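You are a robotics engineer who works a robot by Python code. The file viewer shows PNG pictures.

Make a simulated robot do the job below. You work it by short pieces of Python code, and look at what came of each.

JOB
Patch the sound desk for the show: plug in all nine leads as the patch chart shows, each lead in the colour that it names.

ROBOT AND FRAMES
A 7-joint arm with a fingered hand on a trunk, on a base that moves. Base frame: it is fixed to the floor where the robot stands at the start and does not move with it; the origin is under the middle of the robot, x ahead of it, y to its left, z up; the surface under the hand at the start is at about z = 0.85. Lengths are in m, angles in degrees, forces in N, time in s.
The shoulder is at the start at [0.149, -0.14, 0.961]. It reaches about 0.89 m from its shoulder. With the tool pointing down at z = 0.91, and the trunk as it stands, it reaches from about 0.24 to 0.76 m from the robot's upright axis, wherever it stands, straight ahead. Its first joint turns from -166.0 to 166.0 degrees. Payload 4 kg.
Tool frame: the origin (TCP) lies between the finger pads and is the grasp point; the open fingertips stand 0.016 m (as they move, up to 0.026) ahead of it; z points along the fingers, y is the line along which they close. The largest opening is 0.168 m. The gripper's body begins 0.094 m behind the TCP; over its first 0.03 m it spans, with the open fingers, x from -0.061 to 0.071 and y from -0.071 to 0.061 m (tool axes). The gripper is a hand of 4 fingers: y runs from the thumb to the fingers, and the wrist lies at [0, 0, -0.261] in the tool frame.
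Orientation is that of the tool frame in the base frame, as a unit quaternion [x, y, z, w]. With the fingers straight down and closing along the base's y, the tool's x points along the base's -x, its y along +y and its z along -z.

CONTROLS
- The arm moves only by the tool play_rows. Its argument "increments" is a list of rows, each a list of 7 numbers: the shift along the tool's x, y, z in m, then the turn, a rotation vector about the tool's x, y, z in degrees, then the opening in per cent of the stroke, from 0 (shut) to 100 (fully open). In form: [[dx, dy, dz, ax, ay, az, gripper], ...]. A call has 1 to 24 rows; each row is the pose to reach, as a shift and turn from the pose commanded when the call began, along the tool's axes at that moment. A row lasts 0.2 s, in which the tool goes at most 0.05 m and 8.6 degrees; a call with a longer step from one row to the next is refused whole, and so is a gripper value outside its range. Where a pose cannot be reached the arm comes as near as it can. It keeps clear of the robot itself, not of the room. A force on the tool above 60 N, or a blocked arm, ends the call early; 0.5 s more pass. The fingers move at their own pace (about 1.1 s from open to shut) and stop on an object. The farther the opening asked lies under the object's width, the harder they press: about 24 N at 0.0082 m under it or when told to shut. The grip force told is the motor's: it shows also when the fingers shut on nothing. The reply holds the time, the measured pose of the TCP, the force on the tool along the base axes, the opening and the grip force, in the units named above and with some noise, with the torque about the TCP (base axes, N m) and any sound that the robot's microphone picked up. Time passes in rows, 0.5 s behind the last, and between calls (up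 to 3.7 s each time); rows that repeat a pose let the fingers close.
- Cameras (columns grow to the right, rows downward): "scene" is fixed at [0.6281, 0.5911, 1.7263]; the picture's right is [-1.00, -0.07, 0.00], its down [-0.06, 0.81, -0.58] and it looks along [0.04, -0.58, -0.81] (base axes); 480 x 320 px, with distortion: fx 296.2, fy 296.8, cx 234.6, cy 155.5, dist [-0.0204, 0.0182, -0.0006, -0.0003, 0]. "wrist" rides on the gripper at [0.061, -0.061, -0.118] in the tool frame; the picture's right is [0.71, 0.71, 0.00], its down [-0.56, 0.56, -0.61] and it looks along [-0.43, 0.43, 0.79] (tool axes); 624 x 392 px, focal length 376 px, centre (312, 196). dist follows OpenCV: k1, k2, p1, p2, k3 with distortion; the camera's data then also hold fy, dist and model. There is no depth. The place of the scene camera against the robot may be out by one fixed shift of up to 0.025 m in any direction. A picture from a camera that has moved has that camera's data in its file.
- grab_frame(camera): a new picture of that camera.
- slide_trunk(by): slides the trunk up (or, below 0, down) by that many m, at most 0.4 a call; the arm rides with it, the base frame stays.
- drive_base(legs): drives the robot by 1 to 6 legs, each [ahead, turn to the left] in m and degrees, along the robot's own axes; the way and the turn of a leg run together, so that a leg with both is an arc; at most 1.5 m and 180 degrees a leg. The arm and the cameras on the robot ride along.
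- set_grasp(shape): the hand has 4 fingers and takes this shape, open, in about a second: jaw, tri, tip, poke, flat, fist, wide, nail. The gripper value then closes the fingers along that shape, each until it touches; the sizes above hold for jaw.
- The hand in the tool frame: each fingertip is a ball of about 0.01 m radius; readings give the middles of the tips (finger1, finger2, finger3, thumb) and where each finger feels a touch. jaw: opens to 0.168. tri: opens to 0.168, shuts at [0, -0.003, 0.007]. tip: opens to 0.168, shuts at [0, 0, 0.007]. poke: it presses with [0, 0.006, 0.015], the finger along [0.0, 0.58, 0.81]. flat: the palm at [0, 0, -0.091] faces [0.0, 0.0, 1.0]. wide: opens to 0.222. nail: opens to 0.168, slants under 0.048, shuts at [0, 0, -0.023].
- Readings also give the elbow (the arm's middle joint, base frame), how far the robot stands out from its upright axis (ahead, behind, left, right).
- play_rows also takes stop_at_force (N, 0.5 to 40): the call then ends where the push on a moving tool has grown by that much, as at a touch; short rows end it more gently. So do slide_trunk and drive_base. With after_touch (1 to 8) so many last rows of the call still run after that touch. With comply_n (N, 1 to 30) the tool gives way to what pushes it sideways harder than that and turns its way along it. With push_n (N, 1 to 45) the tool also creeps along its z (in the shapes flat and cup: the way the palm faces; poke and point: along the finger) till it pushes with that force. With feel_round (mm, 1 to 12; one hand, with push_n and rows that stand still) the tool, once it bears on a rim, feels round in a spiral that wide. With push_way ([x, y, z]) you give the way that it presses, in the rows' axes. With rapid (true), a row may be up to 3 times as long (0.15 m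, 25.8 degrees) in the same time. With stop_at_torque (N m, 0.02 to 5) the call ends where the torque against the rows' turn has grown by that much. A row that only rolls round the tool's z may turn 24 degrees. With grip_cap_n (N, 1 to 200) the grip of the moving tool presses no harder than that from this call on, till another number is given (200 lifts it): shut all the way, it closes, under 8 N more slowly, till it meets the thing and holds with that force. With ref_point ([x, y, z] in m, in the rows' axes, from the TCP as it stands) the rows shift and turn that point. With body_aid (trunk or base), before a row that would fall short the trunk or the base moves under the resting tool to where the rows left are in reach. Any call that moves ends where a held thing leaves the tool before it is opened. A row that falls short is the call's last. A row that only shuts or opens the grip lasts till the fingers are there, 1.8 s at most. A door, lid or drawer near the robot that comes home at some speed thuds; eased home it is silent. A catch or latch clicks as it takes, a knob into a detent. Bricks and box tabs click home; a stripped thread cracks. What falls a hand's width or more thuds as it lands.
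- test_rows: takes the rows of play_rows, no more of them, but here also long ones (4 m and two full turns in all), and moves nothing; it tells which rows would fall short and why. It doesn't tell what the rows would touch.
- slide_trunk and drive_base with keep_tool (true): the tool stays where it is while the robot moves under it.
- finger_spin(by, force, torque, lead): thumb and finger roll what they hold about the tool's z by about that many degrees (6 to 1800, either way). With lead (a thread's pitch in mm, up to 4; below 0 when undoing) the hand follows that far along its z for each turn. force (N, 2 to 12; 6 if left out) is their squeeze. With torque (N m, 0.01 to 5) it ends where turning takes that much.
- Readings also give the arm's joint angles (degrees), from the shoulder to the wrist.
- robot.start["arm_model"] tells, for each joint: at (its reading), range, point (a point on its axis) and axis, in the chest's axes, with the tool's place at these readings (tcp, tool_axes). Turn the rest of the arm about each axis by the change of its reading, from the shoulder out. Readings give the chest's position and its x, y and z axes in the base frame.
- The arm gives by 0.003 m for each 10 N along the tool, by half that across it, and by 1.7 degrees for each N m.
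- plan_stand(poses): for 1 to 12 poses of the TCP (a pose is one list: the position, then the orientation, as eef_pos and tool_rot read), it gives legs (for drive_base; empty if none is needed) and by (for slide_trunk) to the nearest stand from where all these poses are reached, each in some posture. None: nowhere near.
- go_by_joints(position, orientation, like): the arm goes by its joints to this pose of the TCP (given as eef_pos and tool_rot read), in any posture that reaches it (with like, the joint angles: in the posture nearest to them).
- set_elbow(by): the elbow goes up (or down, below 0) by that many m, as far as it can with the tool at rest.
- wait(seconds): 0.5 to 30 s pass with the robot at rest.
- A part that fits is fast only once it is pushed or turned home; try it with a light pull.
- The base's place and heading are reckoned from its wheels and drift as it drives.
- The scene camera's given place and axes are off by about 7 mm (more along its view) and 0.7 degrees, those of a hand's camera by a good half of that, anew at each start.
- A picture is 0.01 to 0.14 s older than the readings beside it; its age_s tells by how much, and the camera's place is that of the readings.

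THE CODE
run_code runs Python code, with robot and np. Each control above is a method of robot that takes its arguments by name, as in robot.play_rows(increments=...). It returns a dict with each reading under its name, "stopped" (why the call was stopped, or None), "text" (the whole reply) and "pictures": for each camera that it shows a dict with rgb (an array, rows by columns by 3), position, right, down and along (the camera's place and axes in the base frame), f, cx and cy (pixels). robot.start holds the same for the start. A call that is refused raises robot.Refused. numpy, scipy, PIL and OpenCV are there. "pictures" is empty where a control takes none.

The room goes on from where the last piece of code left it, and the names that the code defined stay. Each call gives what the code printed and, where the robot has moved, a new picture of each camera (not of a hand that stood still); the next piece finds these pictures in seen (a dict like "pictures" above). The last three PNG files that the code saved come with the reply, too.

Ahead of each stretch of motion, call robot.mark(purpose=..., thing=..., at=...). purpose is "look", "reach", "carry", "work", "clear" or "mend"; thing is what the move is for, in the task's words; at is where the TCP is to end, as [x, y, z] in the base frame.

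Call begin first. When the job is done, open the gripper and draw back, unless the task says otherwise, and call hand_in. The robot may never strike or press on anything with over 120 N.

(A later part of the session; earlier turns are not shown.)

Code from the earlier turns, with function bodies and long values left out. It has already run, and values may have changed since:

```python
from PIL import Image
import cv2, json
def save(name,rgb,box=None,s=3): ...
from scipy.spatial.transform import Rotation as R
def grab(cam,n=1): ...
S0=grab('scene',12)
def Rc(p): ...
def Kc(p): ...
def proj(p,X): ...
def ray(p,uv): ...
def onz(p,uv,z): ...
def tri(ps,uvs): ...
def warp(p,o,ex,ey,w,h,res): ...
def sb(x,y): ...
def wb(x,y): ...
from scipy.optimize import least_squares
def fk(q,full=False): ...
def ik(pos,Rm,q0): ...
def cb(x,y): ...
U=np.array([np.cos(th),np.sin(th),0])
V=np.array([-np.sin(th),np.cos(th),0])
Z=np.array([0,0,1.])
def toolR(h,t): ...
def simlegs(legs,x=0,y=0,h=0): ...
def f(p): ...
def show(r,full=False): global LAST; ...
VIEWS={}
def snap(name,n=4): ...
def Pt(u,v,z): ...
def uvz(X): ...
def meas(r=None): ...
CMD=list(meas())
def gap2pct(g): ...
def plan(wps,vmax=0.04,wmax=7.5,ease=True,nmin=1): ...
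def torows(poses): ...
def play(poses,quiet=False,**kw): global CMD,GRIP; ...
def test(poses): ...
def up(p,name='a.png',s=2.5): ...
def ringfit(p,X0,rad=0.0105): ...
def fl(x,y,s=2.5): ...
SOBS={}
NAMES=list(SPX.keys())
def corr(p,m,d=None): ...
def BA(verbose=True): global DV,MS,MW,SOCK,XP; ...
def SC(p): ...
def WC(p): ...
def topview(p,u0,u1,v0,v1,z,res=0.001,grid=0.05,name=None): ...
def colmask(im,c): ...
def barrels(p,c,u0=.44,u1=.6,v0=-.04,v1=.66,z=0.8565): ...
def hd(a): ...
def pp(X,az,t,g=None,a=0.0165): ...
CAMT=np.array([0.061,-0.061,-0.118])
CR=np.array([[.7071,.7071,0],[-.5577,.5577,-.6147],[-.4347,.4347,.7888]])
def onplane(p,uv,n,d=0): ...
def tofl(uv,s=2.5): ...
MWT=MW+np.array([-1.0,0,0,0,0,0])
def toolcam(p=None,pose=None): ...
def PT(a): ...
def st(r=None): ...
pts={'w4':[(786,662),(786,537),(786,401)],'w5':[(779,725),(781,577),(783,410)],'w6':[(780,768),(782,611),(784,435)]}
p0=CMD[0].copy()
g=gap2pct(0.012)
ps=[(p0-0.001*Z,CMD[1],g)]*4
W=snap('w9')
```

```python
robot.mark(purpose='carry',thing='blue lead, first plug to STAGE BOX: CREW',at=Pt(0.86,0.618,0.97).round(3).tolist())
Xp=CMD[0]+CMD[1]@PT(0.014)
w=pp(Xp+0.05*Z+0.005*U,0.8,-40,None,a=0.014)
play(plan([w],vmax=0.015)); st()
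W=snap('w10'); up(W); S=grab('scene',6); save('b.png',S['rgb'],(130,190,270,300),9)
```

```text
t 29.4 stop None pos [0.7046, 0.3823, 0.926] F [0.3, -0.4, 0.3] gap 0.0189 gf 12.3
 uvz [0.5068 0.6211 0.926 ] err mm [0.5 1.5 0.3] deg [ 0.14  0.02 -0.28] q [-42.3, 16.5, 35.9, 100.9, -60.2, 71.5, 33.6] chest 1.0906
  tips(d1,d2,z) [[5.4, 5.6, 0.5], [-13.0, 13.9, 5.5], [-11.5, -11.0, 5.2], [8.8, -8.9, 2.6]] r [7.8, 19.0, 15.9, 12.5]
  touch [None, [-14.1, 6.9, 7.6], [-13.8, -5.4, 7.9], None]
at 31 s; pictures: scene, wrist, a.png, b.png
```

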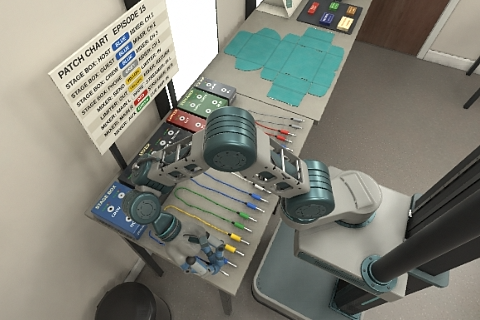

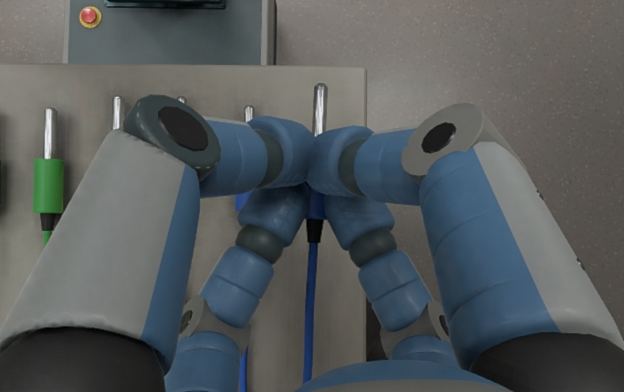

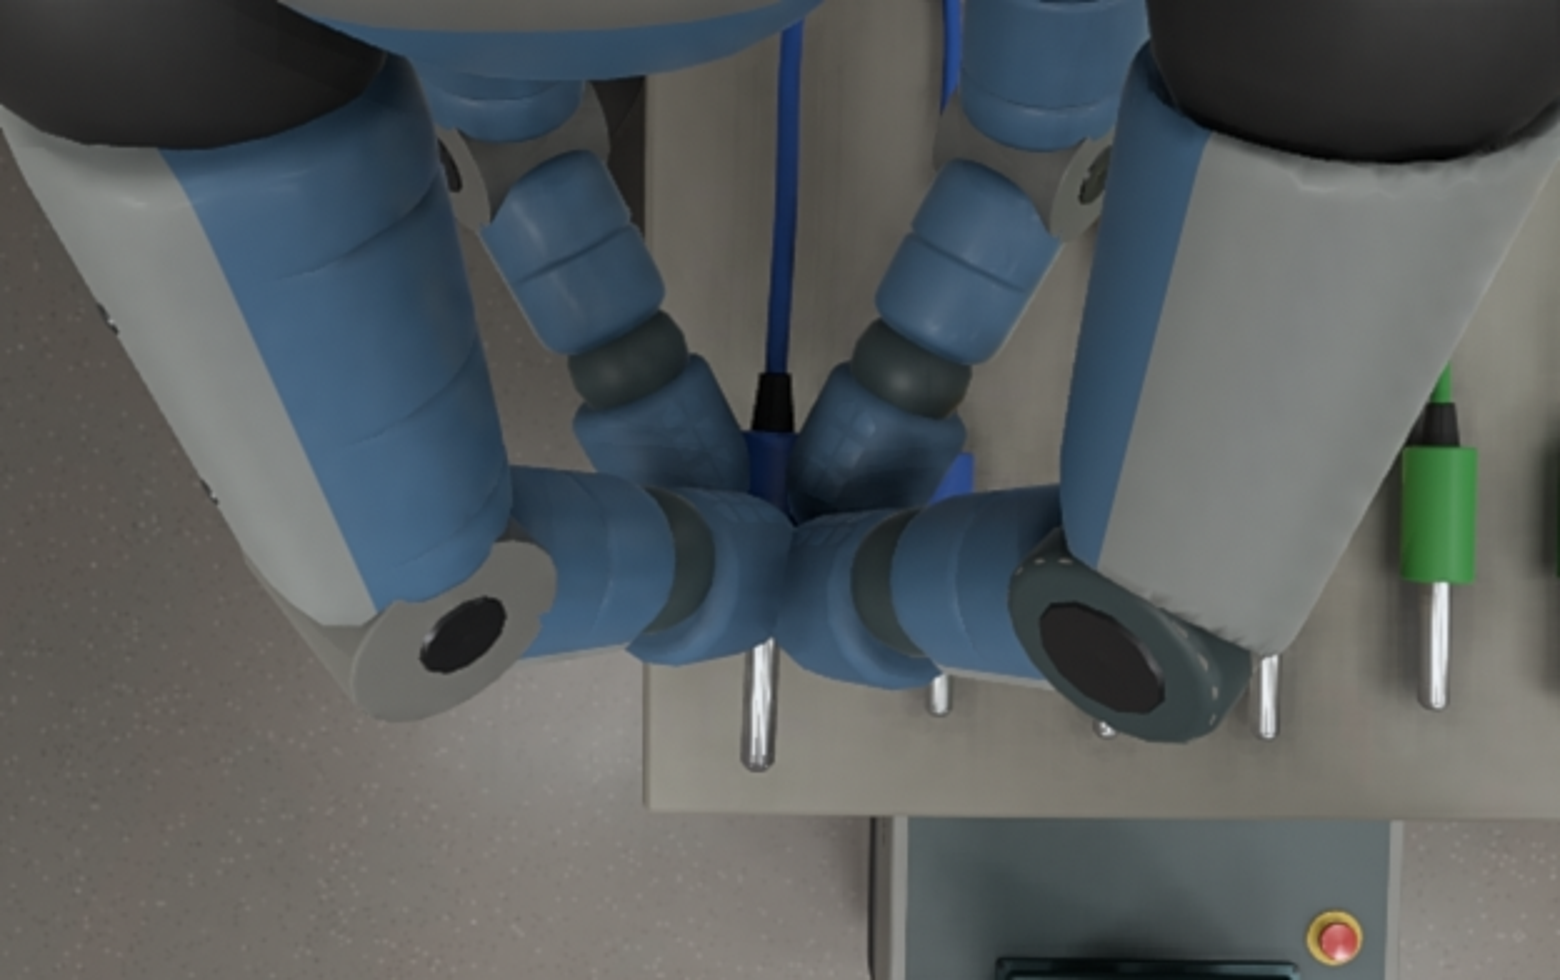

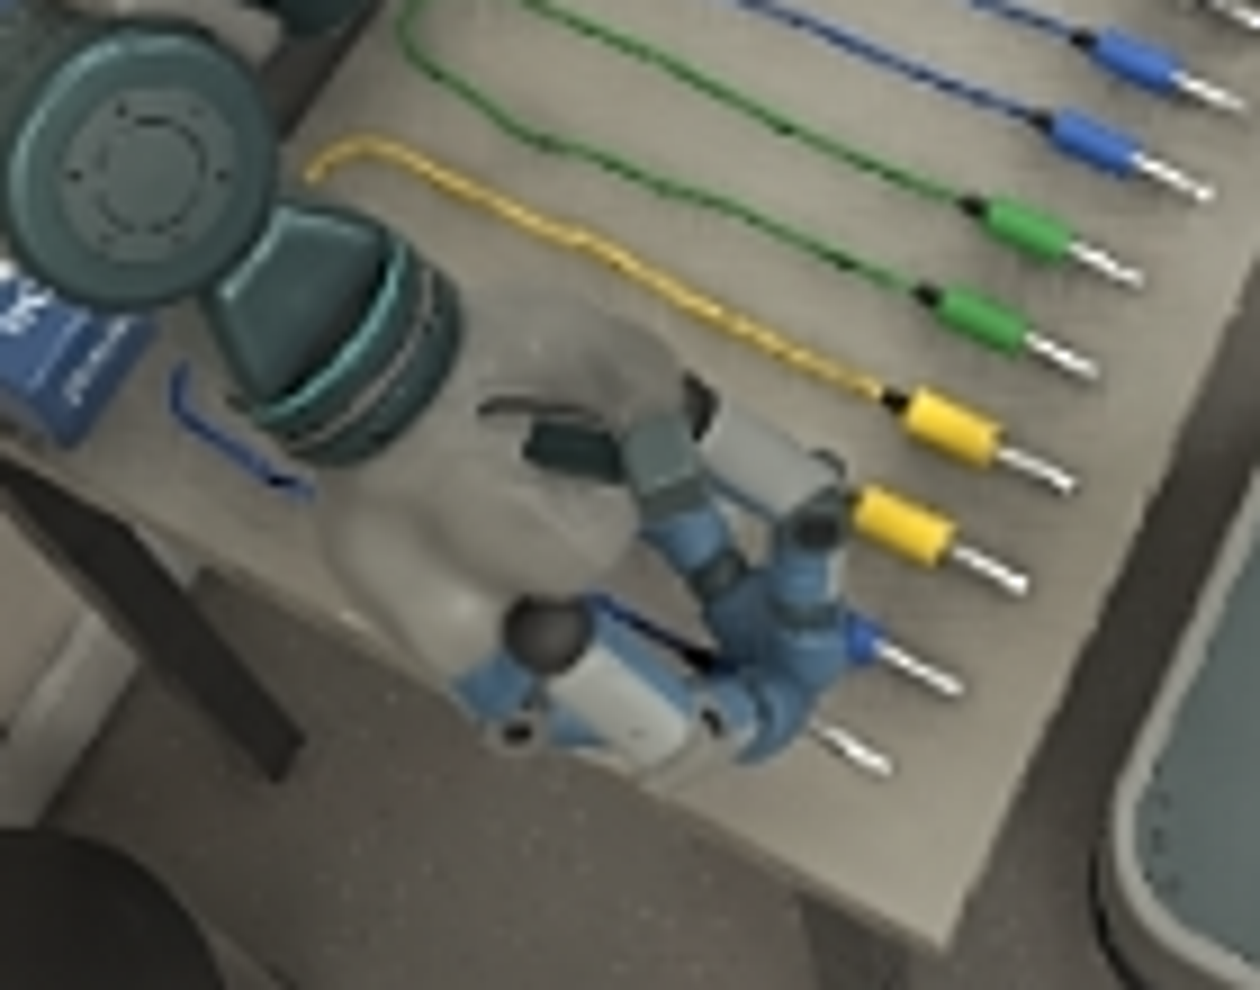

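```python
DD=np.array([[1,-1,0],[1,1,0],[0,0,2**.5]])/2**.5   # tool -> (d1,d2,z)
def crop(p,c,half,s=10):
    x,y=int(round(c[0])),int(round(c[1])); im=p['rgb'][max(0,y-half[1]):y+half[1],x-half[0]:x+half[0]]
    return np.array(Image.fromarray(im).resize((im.shape[1]*s,im.shape[0]*s),Image.BICUBIC))
ims=[crop(VIEWS[n],(316,165),(24,92),6) for n in('w6','w8','w9','w10')]
Image.fromarray(np.hstack(ims)).save('a.png')
def prof(p,a,b,wid=1.5,n=None):
    a=np.array(a,float);b=np.array(b,float);L=np.linalg.norm(b-a);d=(b-a)/L;nn=np.array([-d[1],d[0]])
    t=np.arange(0,L,0.1); o=np.linspace(-wid,wid,7)
    xy=(a+t[:,None,None]*d+o[None,:,None]*nn).astype(np.float32)
    return t,cv2.remap(p['rgbf'].astype(np.float32),xy[...,0],xy[...,1],cv2.INTER_CUBIC).mean(1),a,d
for n,x,y0 in [('w8',312.7,84),('w10',320.3,78)]:
    t,v,a,d=prof(VIEWS[n],(x,y0),(x,y0+14)); print(n,[(round(y0+t[i]),int(v[i].mean())) for i in range(0,len(t),10)])
for n,x,y0 in [('w8',312.3,216),('w10',315,212)]:
    t,v,a,d=prof(VIEWS[n],(x,y0),(x,y0+38)); print(n,[(round(y0+t[i]),int(v[i,2])) for i in range(0,len(t),10)])
```

```text
w8 [(84, 126), (85, 126), (86, 127), (87, 130), (88, 128), (89, 87), (90, 84), (91, 97), (92, 130), (93, 178), (94, 186), (95, 188), (96, 190), (97, 194)]
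w10 [(78, 132), (79, 132), (80, 131), (81, 135), (82, 133), (83, 90), (84, 87), (85, 95), (86, 121), (87, 145), (88, 145), (89, 146), (90, 161), (91, 165)]
w8 [(216, 115), (217, 115), (218, 115), (219, 114), (220, 107), (221, 90), (222, 68), (223, 32), (224, 21), (225, 18), (226, 18), (227, 17), (228, 19), (229, 19), (230, 20), (231, 20), (232, 21), (233, 21), (234, 21), (235, 22), (236, 22), (237, 22), (238, 22), (239, 22), (240, 22), (241, 22), (242, 23), (243, 23), (244, 24), (245, 25), (246, 41), (247, 68), (248, 75), (249, 77), (250, 78), (251, 79), (252, 81), (253, 83)]
w10 [(212, 55), (213, 59), (214, 63), (215, 66), (216, 66), (217, 62), (218, 53), (219, 23), (220, 12), (221, 10), (222, 8), (223, 7), (224, 7), (225, 7), (226, 8), (227, 8), (228, 7), (229, 7), (230, 7), (231, 7), (232, 7), (233, 7), (234, 7), (235, 8), (236, 8), (237, 7), (238, 8), (239, 8), (240, 9), (241, 11), (242, 17), (243, 37), (244, 44), (245, 45), (246, 47), (247, 49), (248, 50), (249, 52)]
at 31 s; pictures: a.png
```

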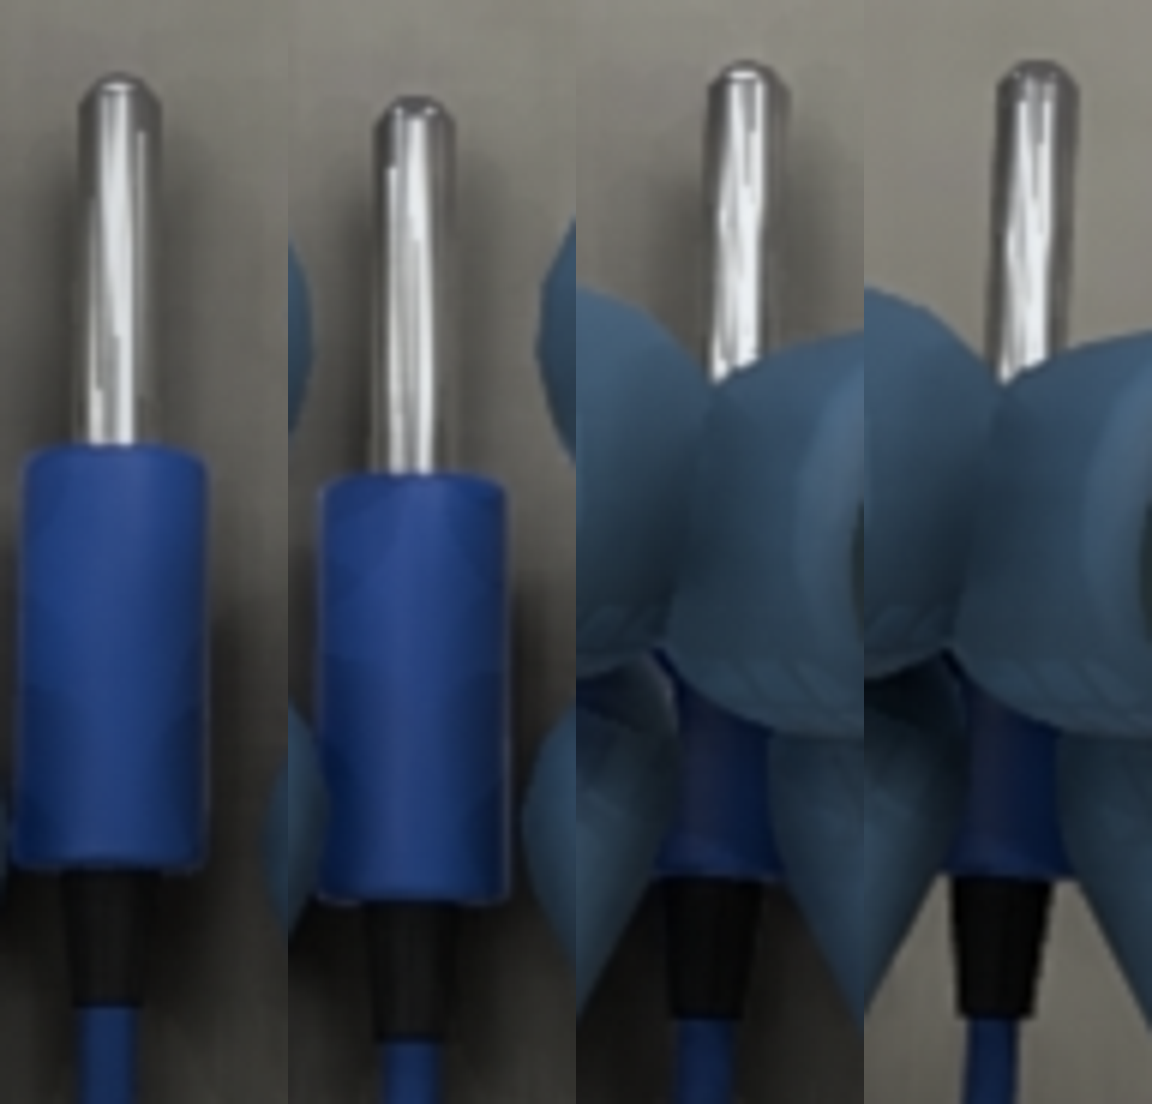

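```python
TC=toolcam()
mp,mR=np.array(VIEWS['w8']['state']['eef_pos']),R.from_quat(VIEWS['w8']['state']['tool_rot']).as_matrix()
n_up=mR.T@Z; tabpt=DD.T@np.array([-0.0216,0,0.01745]); h0=tabpt@n_up
print('tilt',np.degrees(np.arctan2(*(DD@n_up)[[0,2]]*[1,-1])))
rb=0.0068
tipv=onplane(TC,[(313,88.6)],n_up,h0+rb)[0]; rear=onplane(TC,[(312.3,222.4)],n_up,h0+rb+0.005)[0]-0.005*n_up; rel=onplane(TC,[(312.3,246.2)],n_up,h0+rb+0.0025)[0]-0.0025*n_up
front=onplane(TC,[(312.8,73+474/6-.5)],n_up,h0+2*rb)[0]-rb*n_up
print(DD@tipv,DD@front,DD@rear,np.linalg.norm(tipv-rear),np.linalg.norm(front-rear),np.linalg.norm(rel-rear))
Lt,Lr=np.linalg.norm(tipv-rear),np.linalg.norm(rel-rear)
def plugpose(tip,rear_y,rel,pinch,Lt,Lr=0.0097,off=0.0015,verbose=True):
    """returns tip and axis (towards the tip) in the tool frame"""
    def model(x):
        o=np.array([x[0],x[1],x[2]])*1e-3; a=np.radians(x[3]); b=np.radians(x[4])
        ax=np.array([np.sin(a)*np.cos(b),np.sin(b),np.cos(a)*np.cos(b)]); nu=np.array([np.cos(a),0,-np.sin(a)])
        return o,ax,nu
    def f(x):
        o,ax,nu=model(x); pts=np.array([o+Lt*ax,o+0.005*nu,o-Lr*ax+0.0025*nu])@DD; uv=proj(TC,pts)
        r=[(uv[0,0]-tip[0])/.3,(uv[0,1]-tip[1])/.3,(uv[2,0]-rel[0])/.4]
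        r+=[(uv[1,1]-rear_y)/.3 if rear_y else 0,(uv[2,1]-rel[1])/.3]
        r+=[((np.array(pinch)*1e-3-o)@nu-off)/0.001,(x[3]-45)/15]
        return np.array(r)
    s=least_squares(f,[-20,0,2,45,0]); o,ax,nu=model(s.x); sd=np.sqrt(np.diag(np.linalg.inv(s.jac.T@s.jac)))
    if verbose: print('rear',s.x[:3].round(1),'pitch,yaw',s.x[3:].round(1),'sd',sd.round(1),'tip',((o+Lt*ax)*1e3).round(1),'pinch from rear',round((np.array(pinch)*1e-3-o)@ax*1e3,1),'res',s.fun.round(1))
    return DD.T@(o+Lt*ax),DD.T@ax
TIP,AX=plugpose((320.4,82.6),218.6,(313.3,242.6),(-13.95,1,7.75),Lt,Lr)
# check against the scene picture
for pose in (CMD,meas()):
    X=pose[0]+pose[1]@TIP; print((proj(SC(S),X)[0]+.5-[130,190])*9)
```

```text
tilt 45.01196113773478
[ 0.01813307 -0.00071934  0.04758114] [-0.00380233 -0.0005686   0.02563654] [-0.02526248 -0.00051946  0.00416742] 0.061383753396504356 0.03035562023069616 0.010067310950130096
rear [-21.7   0.3   2.7] pitch,yaw [44.9  2.1] sd [0.6 0.1 0.7 0.8 0.2] tip [21.5  2.6 46.2] pinch from rear 9.1 res [ 0.  -0.1 -0.  -0.5  0.6  0.5 -0. ]
[893.01039231 757.35851661]
[888.68408279 761.85202055]
at 31 s; pictures: none, as the robot has not moved
```

```python
def align(a,b):
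    a=a/np.linalg.norm(a);b=b/np.linalg.norm(b);c=np.cross(a,b);s=np.linalg.norm(c)
    return np.eye(3) if s<1e-9 else R.from_rotvec(c/s*np.arctan2(s,a@b)).as_matrix()
def insR(az,AX):
    t=np.degrees(np.arctan2((DD@AX)[0],(DD@AX)[2])); R0=toolR(hd(az),t); return align(R0@AX,-Z)@R0
def tp(X,Rm,g=None): return (np.array(X)-Rm@TIP,Rm,g)
Ri=insR(0,AX)
w1=tp(Pt(0.58,0.61,0.95),toolR(hd(0),0)); w2=tp(Pt(0.73,0.60,0.955),toolR(hd(0),35))
ps=plan([w1,w2],vmax=0.03); test(ps)
play(ps); st()
def look(name,box=(70,130,270,290),s=6):
    global W,S
    W=snap(name); up(W,s=2); S=grab('scene',4); save('b.png',S['rgb'],box,s)
look('w11')
```

```text
every row is in reach
fingertips at the last pose, as now bent (base frame): [[0.893, 0.285, 1.001], [0.913, 0.286, 1.008], [0.902, 0.263, 1.007], [0.886, 0.273, 0.998]]
t 35.6 stop None pos [0.8927, 0.2792, 1.0068] F [0.4, 0.7, 0.0] gap 0.0186 gf 11.9
 uvz [0.72   0.5971 1.0068] err mm [-1.2 -0.4  1.6] deg [0.16 0.15 0.15] q [-43.5, -6.7, 0.7, 124.9, 29.4, 26.9, -14.9] chest 1.0906
  tips(d1,d2,z) [[5.4, 5.6, 0.5], [-13.6, 13.5, 7.2], [-10.0, -9.5, 5.4], [8.8, -8.9, 2.6]] r [7.8, 19.2, 13.8, 12.5]
  touch [None, [-14.8, 7.7, 9.8], [-13.1, -4.0, 7.7], None]
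at 36 s; pictures: scene, wrist, a.png, b.png
```

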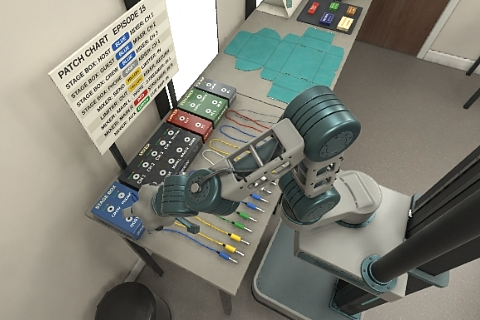

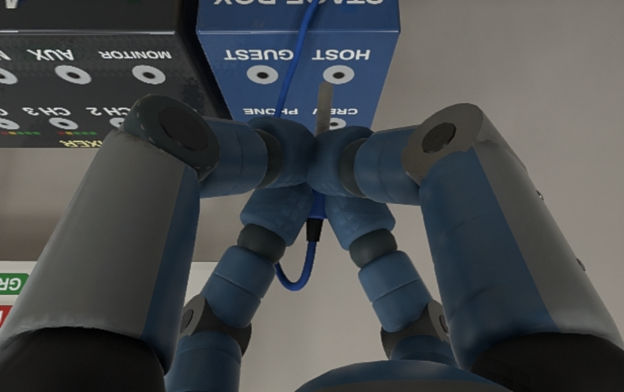

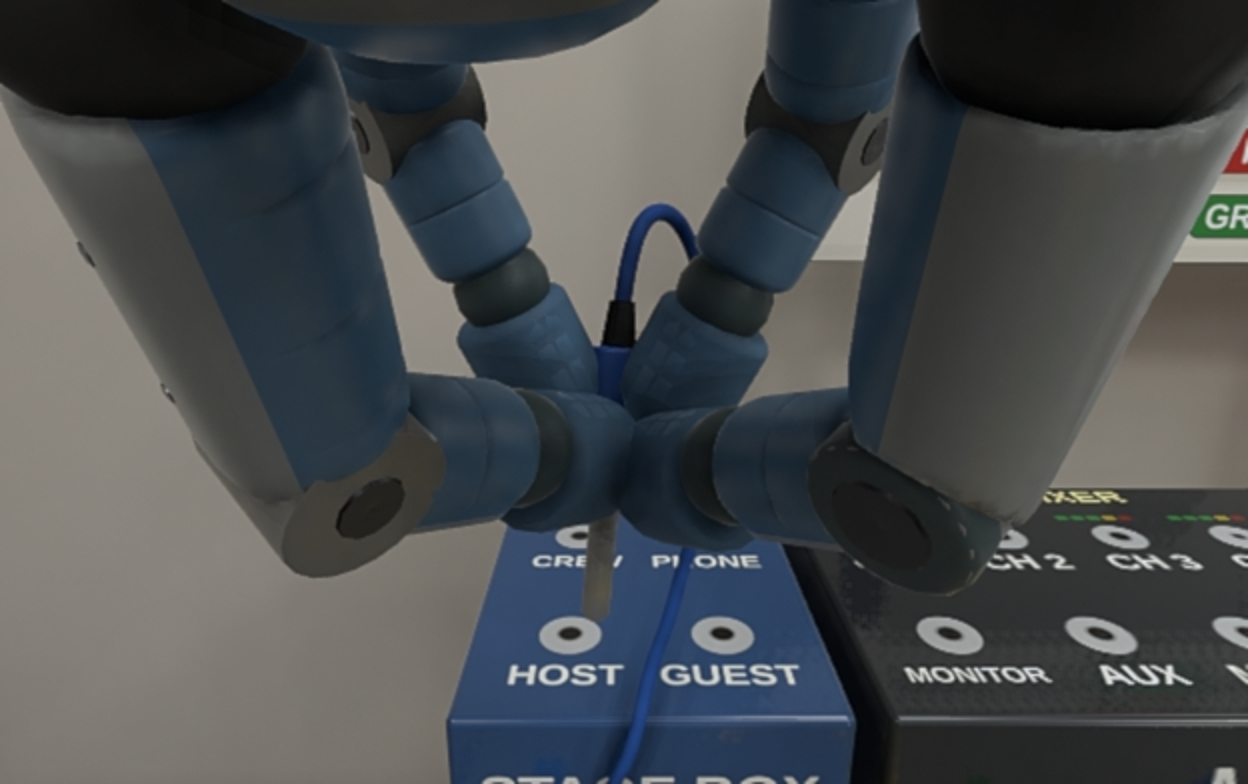

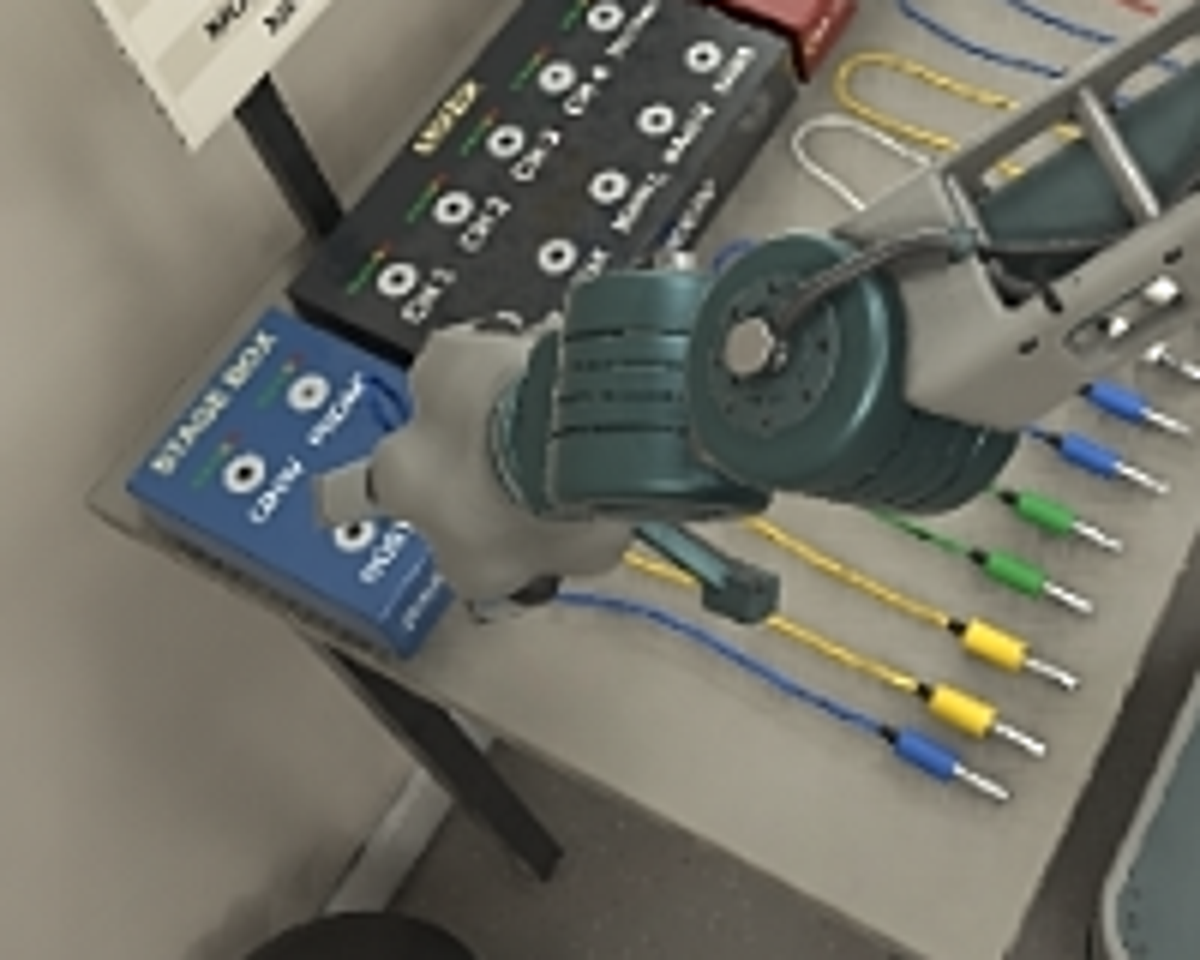

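```python
def zoom(p,boxes,s=10,name='c.png',gain=None,marks=()):
    out=[]
    for (x0,y0,x1,y1) in boxes:
        im=p['rgbf'][y0:y1,x0:x1]; g=gain or 235/np.percentile(im,99.5)
        im=np.clip(255*(im*g/255)**0.75,0,255).astype(np.uint8)
        im=cv2.resize(im,None,fx=s,fy=s,interpolation=cv2.INTER_CUBIC)
        for x in range(x0+(-x0)%5,x1,5):
            X=int((x-x0+.5)*s); cv2.line(im,(X,0),(X,8),(255,255,0),1)
            if x%10==0: cv2.putText(im,str(x),(X-14,22),0,.45,(255,255,0),1)
        for y in range(y0+(-y0)%5,y1,5):
            Y=int((y-y0+.5)*s); cv2.line(im,(0,Y),(8,Y),(255,255,0),1)
            if y%10==0: cv2.putText(im,str(y),(10,Y+5),0,.45,(255,255,0),1)
        for m in marks: cv2.drawMarker(im,(int((m[0]-x0+.5)*s),int((m[1]-y0+.5)*s)),(255,0,0),cv2.MARKER_CROSS,9,1)
        out.append(im)
    h=max(i.shape[0] for i in out); Image.fromarray(np.hstack([np.pad(i,((0,h-i.shape[0]),(0,6),(0,0))) for i in out])).save(name)
TIP,AX=plugpose((326,82.6),218.6,(313.6,241.6),(-13.95,1.8,8.7),Lt,Lr)
Ri=insR(0,AX)
ps=plan([tp(SOCK['CREW']+0.035*Z-0.05*U,Ri),tp(SOCK['CREW']+0.014*Z,Ri)],vmax=0.025); test(ps)
play(ps); st(); look('w12'); zoom(W,[(290,40,355,135),(285,195,345,260)])
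```

```text
rear [-22.7   0.8   4.2] pitch,yaw [46.2  4. ] sd [0.6 0.1 0.7 0.8 0.2] tip [21.4  5.1 46.6] pinch from rear 9.5 res [ 0.  -0.2 -0.  -1.3  1.5  1.3  0.1]
every row is in reach
fingertips at the last pose, as now bent (base frame): [[1.014, 0.256, 0.962], [1.033, 0.257, 0.971], [1.021, 0.237, 0.971], [1.008, 0.243, 0.959]]
t 40.4 stop None pos [1.0159, 0.2508, 0.9673] F [-0.1, 0.3, -0.8] gap 0.0186 gf 12.4
 uvz [0.8448 0.6175 0.9673] err mm [1.1 1.4 0.5] deg [0.08 0.01 0.03] q [-39.6, -5.8, 26.4, 107.1, 33.5, 10.3, -18.5] chest 1.0906
  tips(d1,d2,z) [[5.4, 5.6, 0.5], [-13.7, 14.4, 7.9], [-10.0, -9.5, 5.4], [8.8, -8.9, 2.6]] r [7.8, 19.9, 13.8, 12.5]
  touch [None, [-15.7, 7.5, 9.4], [-12.8, -4.7, 7.2], None]
at 41 s; pictures: scene, wrist, a.png, b.png, c.png
```

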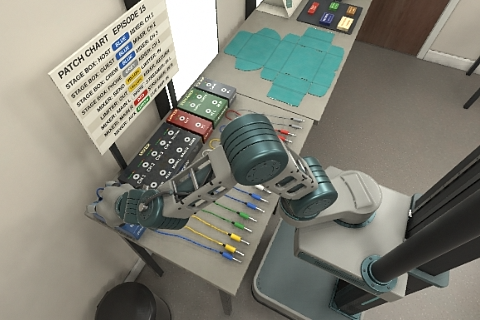

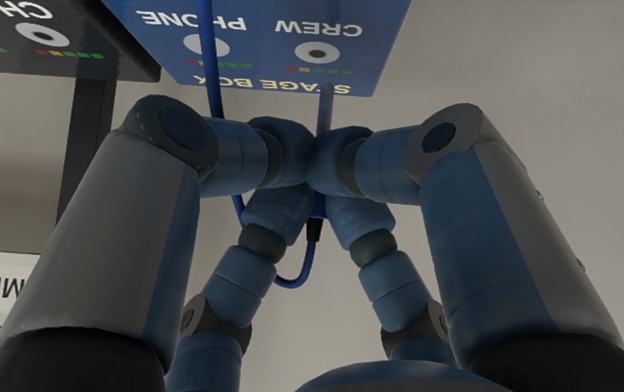

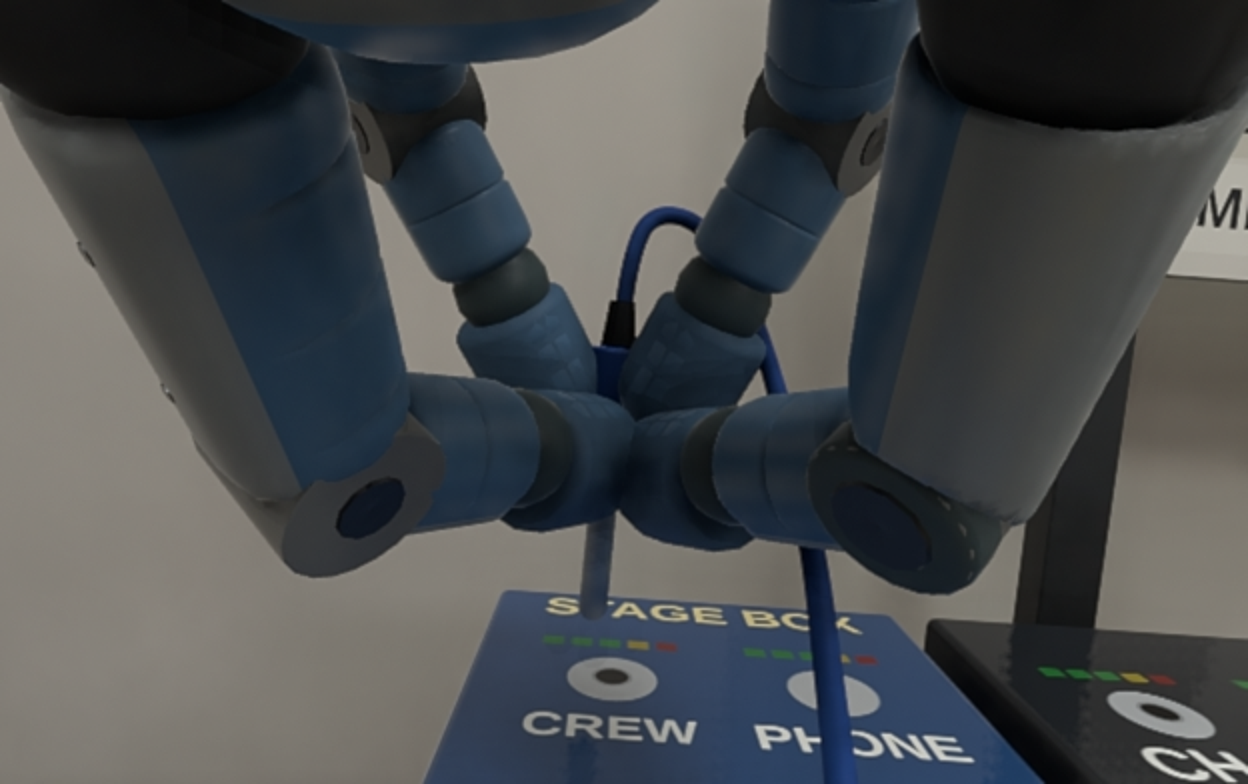

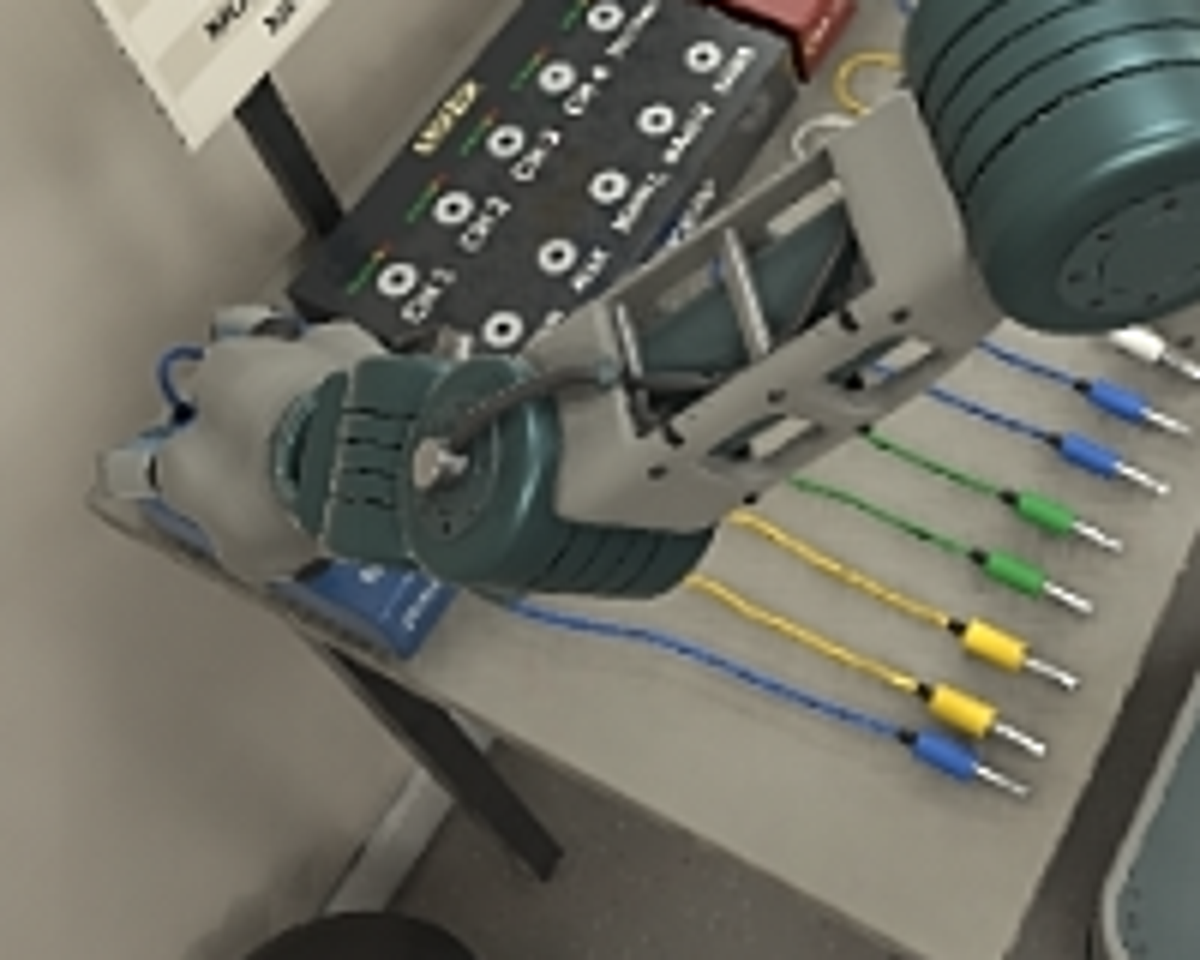

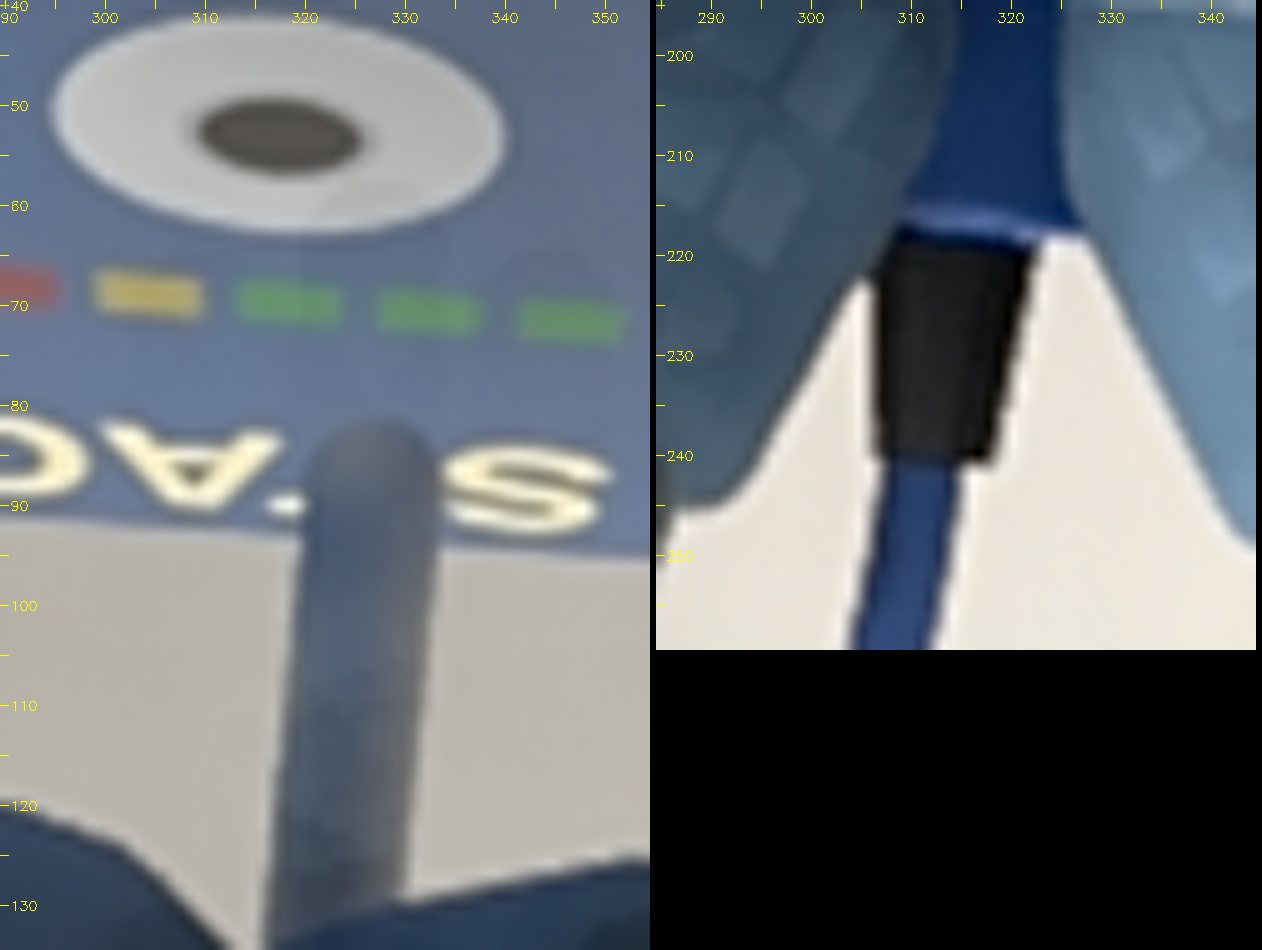

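```python
def warpf(p,o,ex,ey,w,h,res):
    u,v=np.meshgrid(np.arange(w),np.arange(h))
    X=np.array(o)+u[...,None]*res*np.array(ex)+v[...,None]*res*np.array(ey)
    uv=proj(p,X.reshape(-1,3)).reshape(h,w,2).astype(np.float32)
    return cv2.remap(p.get('rgbf',p['rgb']).astype(np.float32),uv[...,0],uv[...,1],cv2.INTER_CUBIC,borderMode=cv2.BORDER_REPLICATE)
HR=1.2
def ring2(p,X0,small=False,search=0.008,freeh=False):
    X=np.array(X0,float); res=0.0004; n=101; yy,xx=(np.mgrid[:n,:n]-50)*res*1e3
    d=X-p['position']; dist=np.linalg.norm(d); e=d.copy(); e[2]=0; cot=np.linalg.norm(e)/-d[2]; e/=np.linalg.norm(e); l=np.cross(Z,e); sn=-d[2]/dist
    px=dist/p['f']*1e3
    for it in range(2):
        im=warpf(p,X-50*res*e-50*res*l,l,e,n,n,res).min(2); rr=np.hypot(xx,yy)
        if it==0:
            k=((rr<10)&(rr>4)).astype(float); k2=((rr<13.5)&(rr>=10.5)).astype(float)
            c=cv2.filter2D(im,-1,(k/k.sum()-k2/k2.sum()).astype(np.float32),borderType=cv2.BORDER_REPLICATE); c[rr>search*1e3]=-1e9
            iy,ix=np.unravel_index(c.argmax(),c.shape); X=X+(ix-50)*res*l+((iy-50)*res+HR*cot/2e3)*e; continue
        m=(np.hypot(xx,yy+HR*cot/2)<13.2+HR*cot/2*np.abs(yy)/13); x=xx[m][::2];y=yy[m][::2];I=im[m][::2]
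        def f(a):
            h=a[8] if freeh else HR
            dx=x-a[0];dy=y-a[1]; dy2=np.where(dy>0,dy,np.minimum(dy+h*cot,0))
            r1=np.hypot(dx,dy)+1e-6; r2=np.hypot(dx,dy2)+1e-6
            b1=abs(a[4])*px*np.hypot(dx/r1,dy/r1/sn)+1e-3; b2=abs(a[4])*px*np.hypot(dx/r2,dy2/r2/sn)+1e-3
            sg=lambda t:.5+.5*np.tanh(np.clip(t/2,-30,30))
            return np.r_[a[5]+(a[6]-a[5])*sg((a[2]-r2)/b2)-(a[6]-a[7])*sg((a[3]-r1)/b1)-I,(a[3]-(2.1 if small else 3.55))*100,(a[8]-HR)*.1]
        s=least_squares(f,[0,0,10.2,2.1 if small else 3.55,.4,np.percentile(I,10),np.percentile(I,75),I.min(),HR],loss='soft_l1',f_scale=8,max_nfev=40)
        X=X+s.x[0]*1e-3*l+s.x[1]*1e-3*e
    con=s.x[6]-s.x[5]; q=np.sqrt(np.mean(s.fun**2))/max(con,1)
    return X,proj(p,X)[0],s.x,q
def detect(p,cam,verbose=False,**kw):
    out={}
    for k in NAMES:
        X=SOCK[k]; c=(X-cam['position'])@cam['along']
        if c<0.08: continue
        uv=proj(cam,X)[0]; m=0.013/c*cam['f']
        if not(m<uv[0]<624-m and m*.6<uv[1]<392-m): continue
        X2,uv2,a,q=ring2(cam,X,k in('PHONE','CH4'),**kw)
        ok=q<0.10 and 9.7<a[2]<10.8 and a[6]-a[5]>25
        if verbose: print(' ',k,ok,round(q,3),(uvz(X2-X)*1e3).round(1)[:2],a[[2,3,4,8]].round(2))
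        if ok: out[k]=uv2
    return out
for n in ('w3','w11','w12'):
    print(n); detect(VIEWS[n],WC(VIEWS[n]),True,freeh=True)
```

```text
w3
  CREW True 0.04 [-1.3 -0.7] [10.07  3.39  0.34  0.4 ]
  PHONE True 0.043 [-1.1 -0.5] [10.07  2.21  0.34  0.54]
  HOST True 0.046 [-1.  -0.7] [10.16  3.53  0.31  0.51]
  GUEST True 0.047 [-0.9 -0.5] [10.15  3.55  0.33  0.54]
  CH1 True 0.048 [-1.  -0.4] [10.05  3.42  0.36  0.66]
  CH2 True 0.049 [-1.  -0.3] [10.21  3.49  0.36  0.53]
  CH3 True 0.05 [-0.9 -0.2] [10.17  3.44  0.35  0.57]
  CH4 True 0.051 [-0.9 -0.1] [10.2   2.32  0.31  0.5 ]
  RETURN True 0.051 [-0.8 -0.1] [10.08  3.49  0.31  0.55]
  MON True 0.046 [-0.7 -0.4] [10.05  3.58  0.35  0.67]
  AUX True 0.049 [-0.7 -0.3] [10.1   3.51  0.37  0.63]
  MAINL True 0.052 [-0.6 -0.3] [10.1   3.52  0.35  0.65]
  MAINR True 0.052 [-0.5 -0.2] [10.14  3.53  0.34  0.56]
  SEND True 0.051 [-0.5 -0.2] [10.06  3.55  0.31  0.57]
  LOUT False 0.019 [ -388.2 -1370.2] [1.42962e+03 3.55000e+00 2.70000e-01 1.11000e+00]
  LIN False 0.029 [-12.5 -40.7] [44.94  3.55 10.34 -9.12]
  SOL False 0.002 [ -98.2 -199. ] [263.73   3.55   9.22   0.81]
w11
  CREW False 0.275 [1.8 0.4] [7.61 2.89 0.33 1.89]
  PHONE False 0.045 [-9.4 37.2] [52.53  2.1   6.26  5.88]
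  HOST True 0.055 [ 1.1 -2. ] [10.05  3.65  0.33  0.51]
  GUEST True 0.044 [ 1.3 -2. ] [10.06  3.63  0.33  0.52]
  CH1 False 0.549 [ 12.5 -14.2] [ 8.3   3.55  0.44 11.66]
  CH2 False 0.214 [ 3.  -8.7] [ 4.4  -1.13  0.42  4.16]
  CH3 True 0.058 [ 2.3 -2.7] [10.06  3.56  0.27  0.48]
  MON True 0.059 [ 1.6 -2.3] [10.    3.7   0.28  0.64]
  AUX True 0.054 [ 1.8 -2.5] [9.98 3.7  0.28 0.65]
w12
  CREW True 0.079 [ 1.5 -2. ] [10.15  3.81  0.31  0.23]
  PHONE False 0.448 [ 1.2 -2.4] [10.43  4.79  0.33 -0.33]
  CH1 True 0.066 [ 2.5 -4.3] [10.02  3.77  0.24  0.5 ]
at 41 s; pictures: none, as the robot has not moved
```

```python
def ring2(p,X0,small=False,search=0.008):
    X=np.array(X0,float); res=0.0004; n=101; yy,xx=(np.mgrid[:n,:n]-50)*res*1e3
    d=X-p['position']; dist=np.linalg.norm(d); e=d.copy(); e[2]=0; cot=np.linalg.norm(e)/-d[2]; e/=np.linalg.norm(e); l=np.cross(Z,e); sn=-d[2]/dist
    px=dist/p['f']*1e3
    for it in range(2):
        im=warpf(p,X-50*res*e-50*res*l,l,e,n,n,res).min(2); rr=np.hypot(xx,yy)
        if it==0:
            k=((rr<10)&(rr>4)).astype(float); k2=((rr<13.5)&(rr>=10.5)).astype(float)
            c=cv2.filter2D(im,-1,(k/k.sum()-k2/k2.sum()).astype(np.float32),borderType=cv2.BORDER_REPLICATE); c[rr>search*1e3]=-1e9
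            iy,ix=np.unravel_index(c.argmax(),c.shape); X=X+(ix-50)*res*l+(iy-50)*res*e; continue
        m=(np.hypot(xx,yy/(1+0.04*cot))<13.0); x=xx[m][::2];y=yy[m][::2];I=im[m][::2]
        sg=lambda t:.5+.5*np.tanh(np.clip(t/2,-30,30))
        def f(a):
            dx=x-a[0];dy2=y-a[1]; dy=dy2-a[8]*cot
            r1=np.hypot(dx,dy)+1e-6; r2=np.hypot(dx,dy2/a[9])+1e-6
            b1=abs(a[4])*px*np.hypot(dx/r1,dy/r1/sn)+1e-3; b2=abs(a[4])*px*np.hypot(dx/r2,dy2/r2/sn)+1e-3
            return np.r_[a[5]+(a[6]-a[5])*sg((a[2]-r2)/b2)-(a[6]-a[7])*sg((a[3]-r1)/b1)-I,(a[3]-(2.2 if small else 3.6))*30,(a[8]-.3)*5,(a[9]-1)*100]
        s=least_squares(f,[0,0,10.1,2.2 if small else 3.6,.35,np.percentile(I,10),np.percentile(I,75),I.min(),.3,1.],loss='soft_l1',f_scale=8,max_nfev=40)
        X=X+s.x[0]*1e-3*l+s.x[1]*1e-3*e
    con=s.x[6]-s.x[5]; q=np.sqrt(np.mean(s.fun**2))/max(con,1)
    return X,proj(p,X)[0],s.x,q
def detect(cam,verbose=False,**kw):
    out={}
    for k in NAMES:
        X=SOCK[k]; c=(X-cam['position'])@cam['along']
        if c<0.08: continue
        uv=proj(cam,X)[0]; m=0.013/c*cam['f']
        if not(m<uv[0]<624-m and m*.6<uv[1]<392-m): continue
        X2,uv2,a,q=ring2(cam,X,k in('PHONE','CH4'),**kw)
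        ok=q<0.085 and 9.6<a[2]<10.8 and a[6]-a[5]>25 and abs(a[9]-1)<.12
        if verbose and (ok or verbose>1): print(' ',k,ok,round(q,3),(uvz(X2-X)*1e3).round(1)[:2],a[[2,3,4,8,9]].round(2))
        if ok: out[k]=uv2
    return out
DET={n:detect(WC(VIEWS[n]),n in('w11','w12')) for n in ('w1','w2','w3','w11','w12')}
COLS={'CREW':(0,1),'HOST':(0,0),'PHONE':(1,1),'GUEST':(1,0),'CH1':(2.5,1),'MON':(2.5,0),'CH2':(3.5,1),'AUX':(3.5,0),'CH3':(4.5,1),'MAINL':(4.5,0),'CH4':(5.5,1),'MAINR':(5.5,0),'RETURN':(6.5,1),'SEND':(6.5,0),'LOUT':(8,1),'LIN':(8,0),'SOL':(9.5,1),'SINL':(9.5,0),'SOR':(10.5,1),'SINR':(10.5,0),'CLINK':(12,1),'CIN':(12,0)}
FW=376.5
def grid(g):
    a=np.radians(g[3]); uu=np.cos(a)*U+np.sin(a)*V; vv=-np.sin(a)*U+np.cos(a)*V
    return {k:Pt(*(np.array(g[:3])*1e-3))+(-c*g[4]*vv+r*g[5]*uu)*1e-3 for k,(c,r) in COLS.items()}
def BA2():
    global MW,MS,SOCK,DV,GR,MWT,TC
    vs=[v for v in DET if len(DET[v])>=2]
    def f(x,split=False):
        mw,ms,so=x[:6],x[6:12],grid(x[12:18]); a=[]; pr=[mw/np.array([2.5,2.5,2.5,.3,.3,.3]),ms/np.array([15,15,15,.6,.6,.6])]
        for j,v in enumerate(vs):
            d=x[18+6*j:24+6*j]; cam=corr(VIEWS[v],mw,d); ks=list(DET[v])
            a.append(((proj(cam,[so[k] for k in ks])-np.array([DET[v][k] for k in ks]))/0.08).ravel()); pr.append(d/np.array([1,1,1,.13,.13,.13]))
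        b=((proj(corr(S0,ms),[so[k] for k in NAMES])-np.array([SOBS[k] for k in NAMES]))/0.08).ravel()
        # the fingers' plane of symmetry in the picture
        tc=corr({'position':CAMT,'right':CR[0],'down':CR[1],'along':CR[2],'f':376.5,'cx':312.,'cy':196.},mw)
        sy=(proj(tc,np.array([[-.022,0,.007],[.022,0,.007],[.044,0,-.046]])@DD)[:,0]-np.array([313.5,314.0,315.8]))/np.array([.7,.7,1.5])
        if split: return a,b,sy
        return np.concatenate(a+[b,sy]+pr)
    s=least_squares(f,np.r_[MW,MS,794.2,617.2,905,.7,50,68,np.zeros(6*len(vs))],loss='soft_l1',f_scale=2)
    x=s.x; MW,MS,GR=x[:6],x[6:12],x[12:18]; SOCK=grid(GR); DV={v:x[18+6*j:24+6*j] for j,v in enumerate(vs)}; a,b,sy=f(x,True)
    sd=np.sqrt(np.diag(np.linalg.inv(s.jac.T@s.jac)))
    print('MW',MW.round(2),sd[:6].round(2),'MS',MS.round(2)); print('grid',GR.round(2),sd[12:18].round(2),'sym',sy.round(1))
    print('rms',[round(float(np.sqrt(np.mean(t**2))*.08),2) for t in a],round(float(np.sqrt(np.mean(b**2))*.08),2))
    for v in vs: print(v,len(DET[v]),DV[v].round(2))
    MWT=MW.copy(); TC=toolcam()
BA2()
```

```text
HOST True 0.046 [ 0.6 -2.1] [10.22  3.64  0.33  0.41  1.01]
  GUEST True 0.035 [ 0.8 -2. ] [10.24  3.62  0.33  0.42  1.01]
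  CH3 True 0.054 [ 1.8 -2.3] [10.23  3.56  0.26  0.31  1.04]
  MON True 0.052 [ 1.1 -2. ] [10.18  3.69  0.28  0.47  1.03]
  AUX True 0.05 [ 1.3 -2.2] [10.18  3.68  0.27  0.43  1.03]
  CREW True 0.067 [ 1.2 -2. ] [10.32  3.78  0.31  0.27  0.99]
  CH1 True 0.056 [ 1.9 -3.9] [10.24  3.76  0.24  0.37  1.03]
MW [-0.43  0.47  1.19 -0.31 -0.09 -0.36] [0.29 1.52 1.45 0.08 0.1  0.08] MS [-1.51 -5.96  9.61 -1.13 -0.37 -0.34]
grid [7.9509e+02 6.1458e+02 9.0563e+02 5.4000e-01 5.0020e+01 6.8040e+01] [1.37 0.71 1.86 0.11 0.12 0.18] sym [-0.   0.4 -0.6]
rms [0.03, 0.03, 0.03, 0.02, 0.0] 0.03
w1 20 [-0.26  0.76 -0.02  0.03 -0.01  0.08]
w2 8 [ 0.06 -1.12 -0.81 -0.12  0.1   0.01]
w3 14 [ 0.08 -0.3   0.51 -0.04 -0.14 -0.02]
w11 5 [-0.2   0.74  0.7   0.03  0.03 -0.07]
w12 2 [ 0.32 -0.08 -0.38  0.05 -0.01 -0.  ]
at 41 s; pictures: none, as the robot has not moved
```

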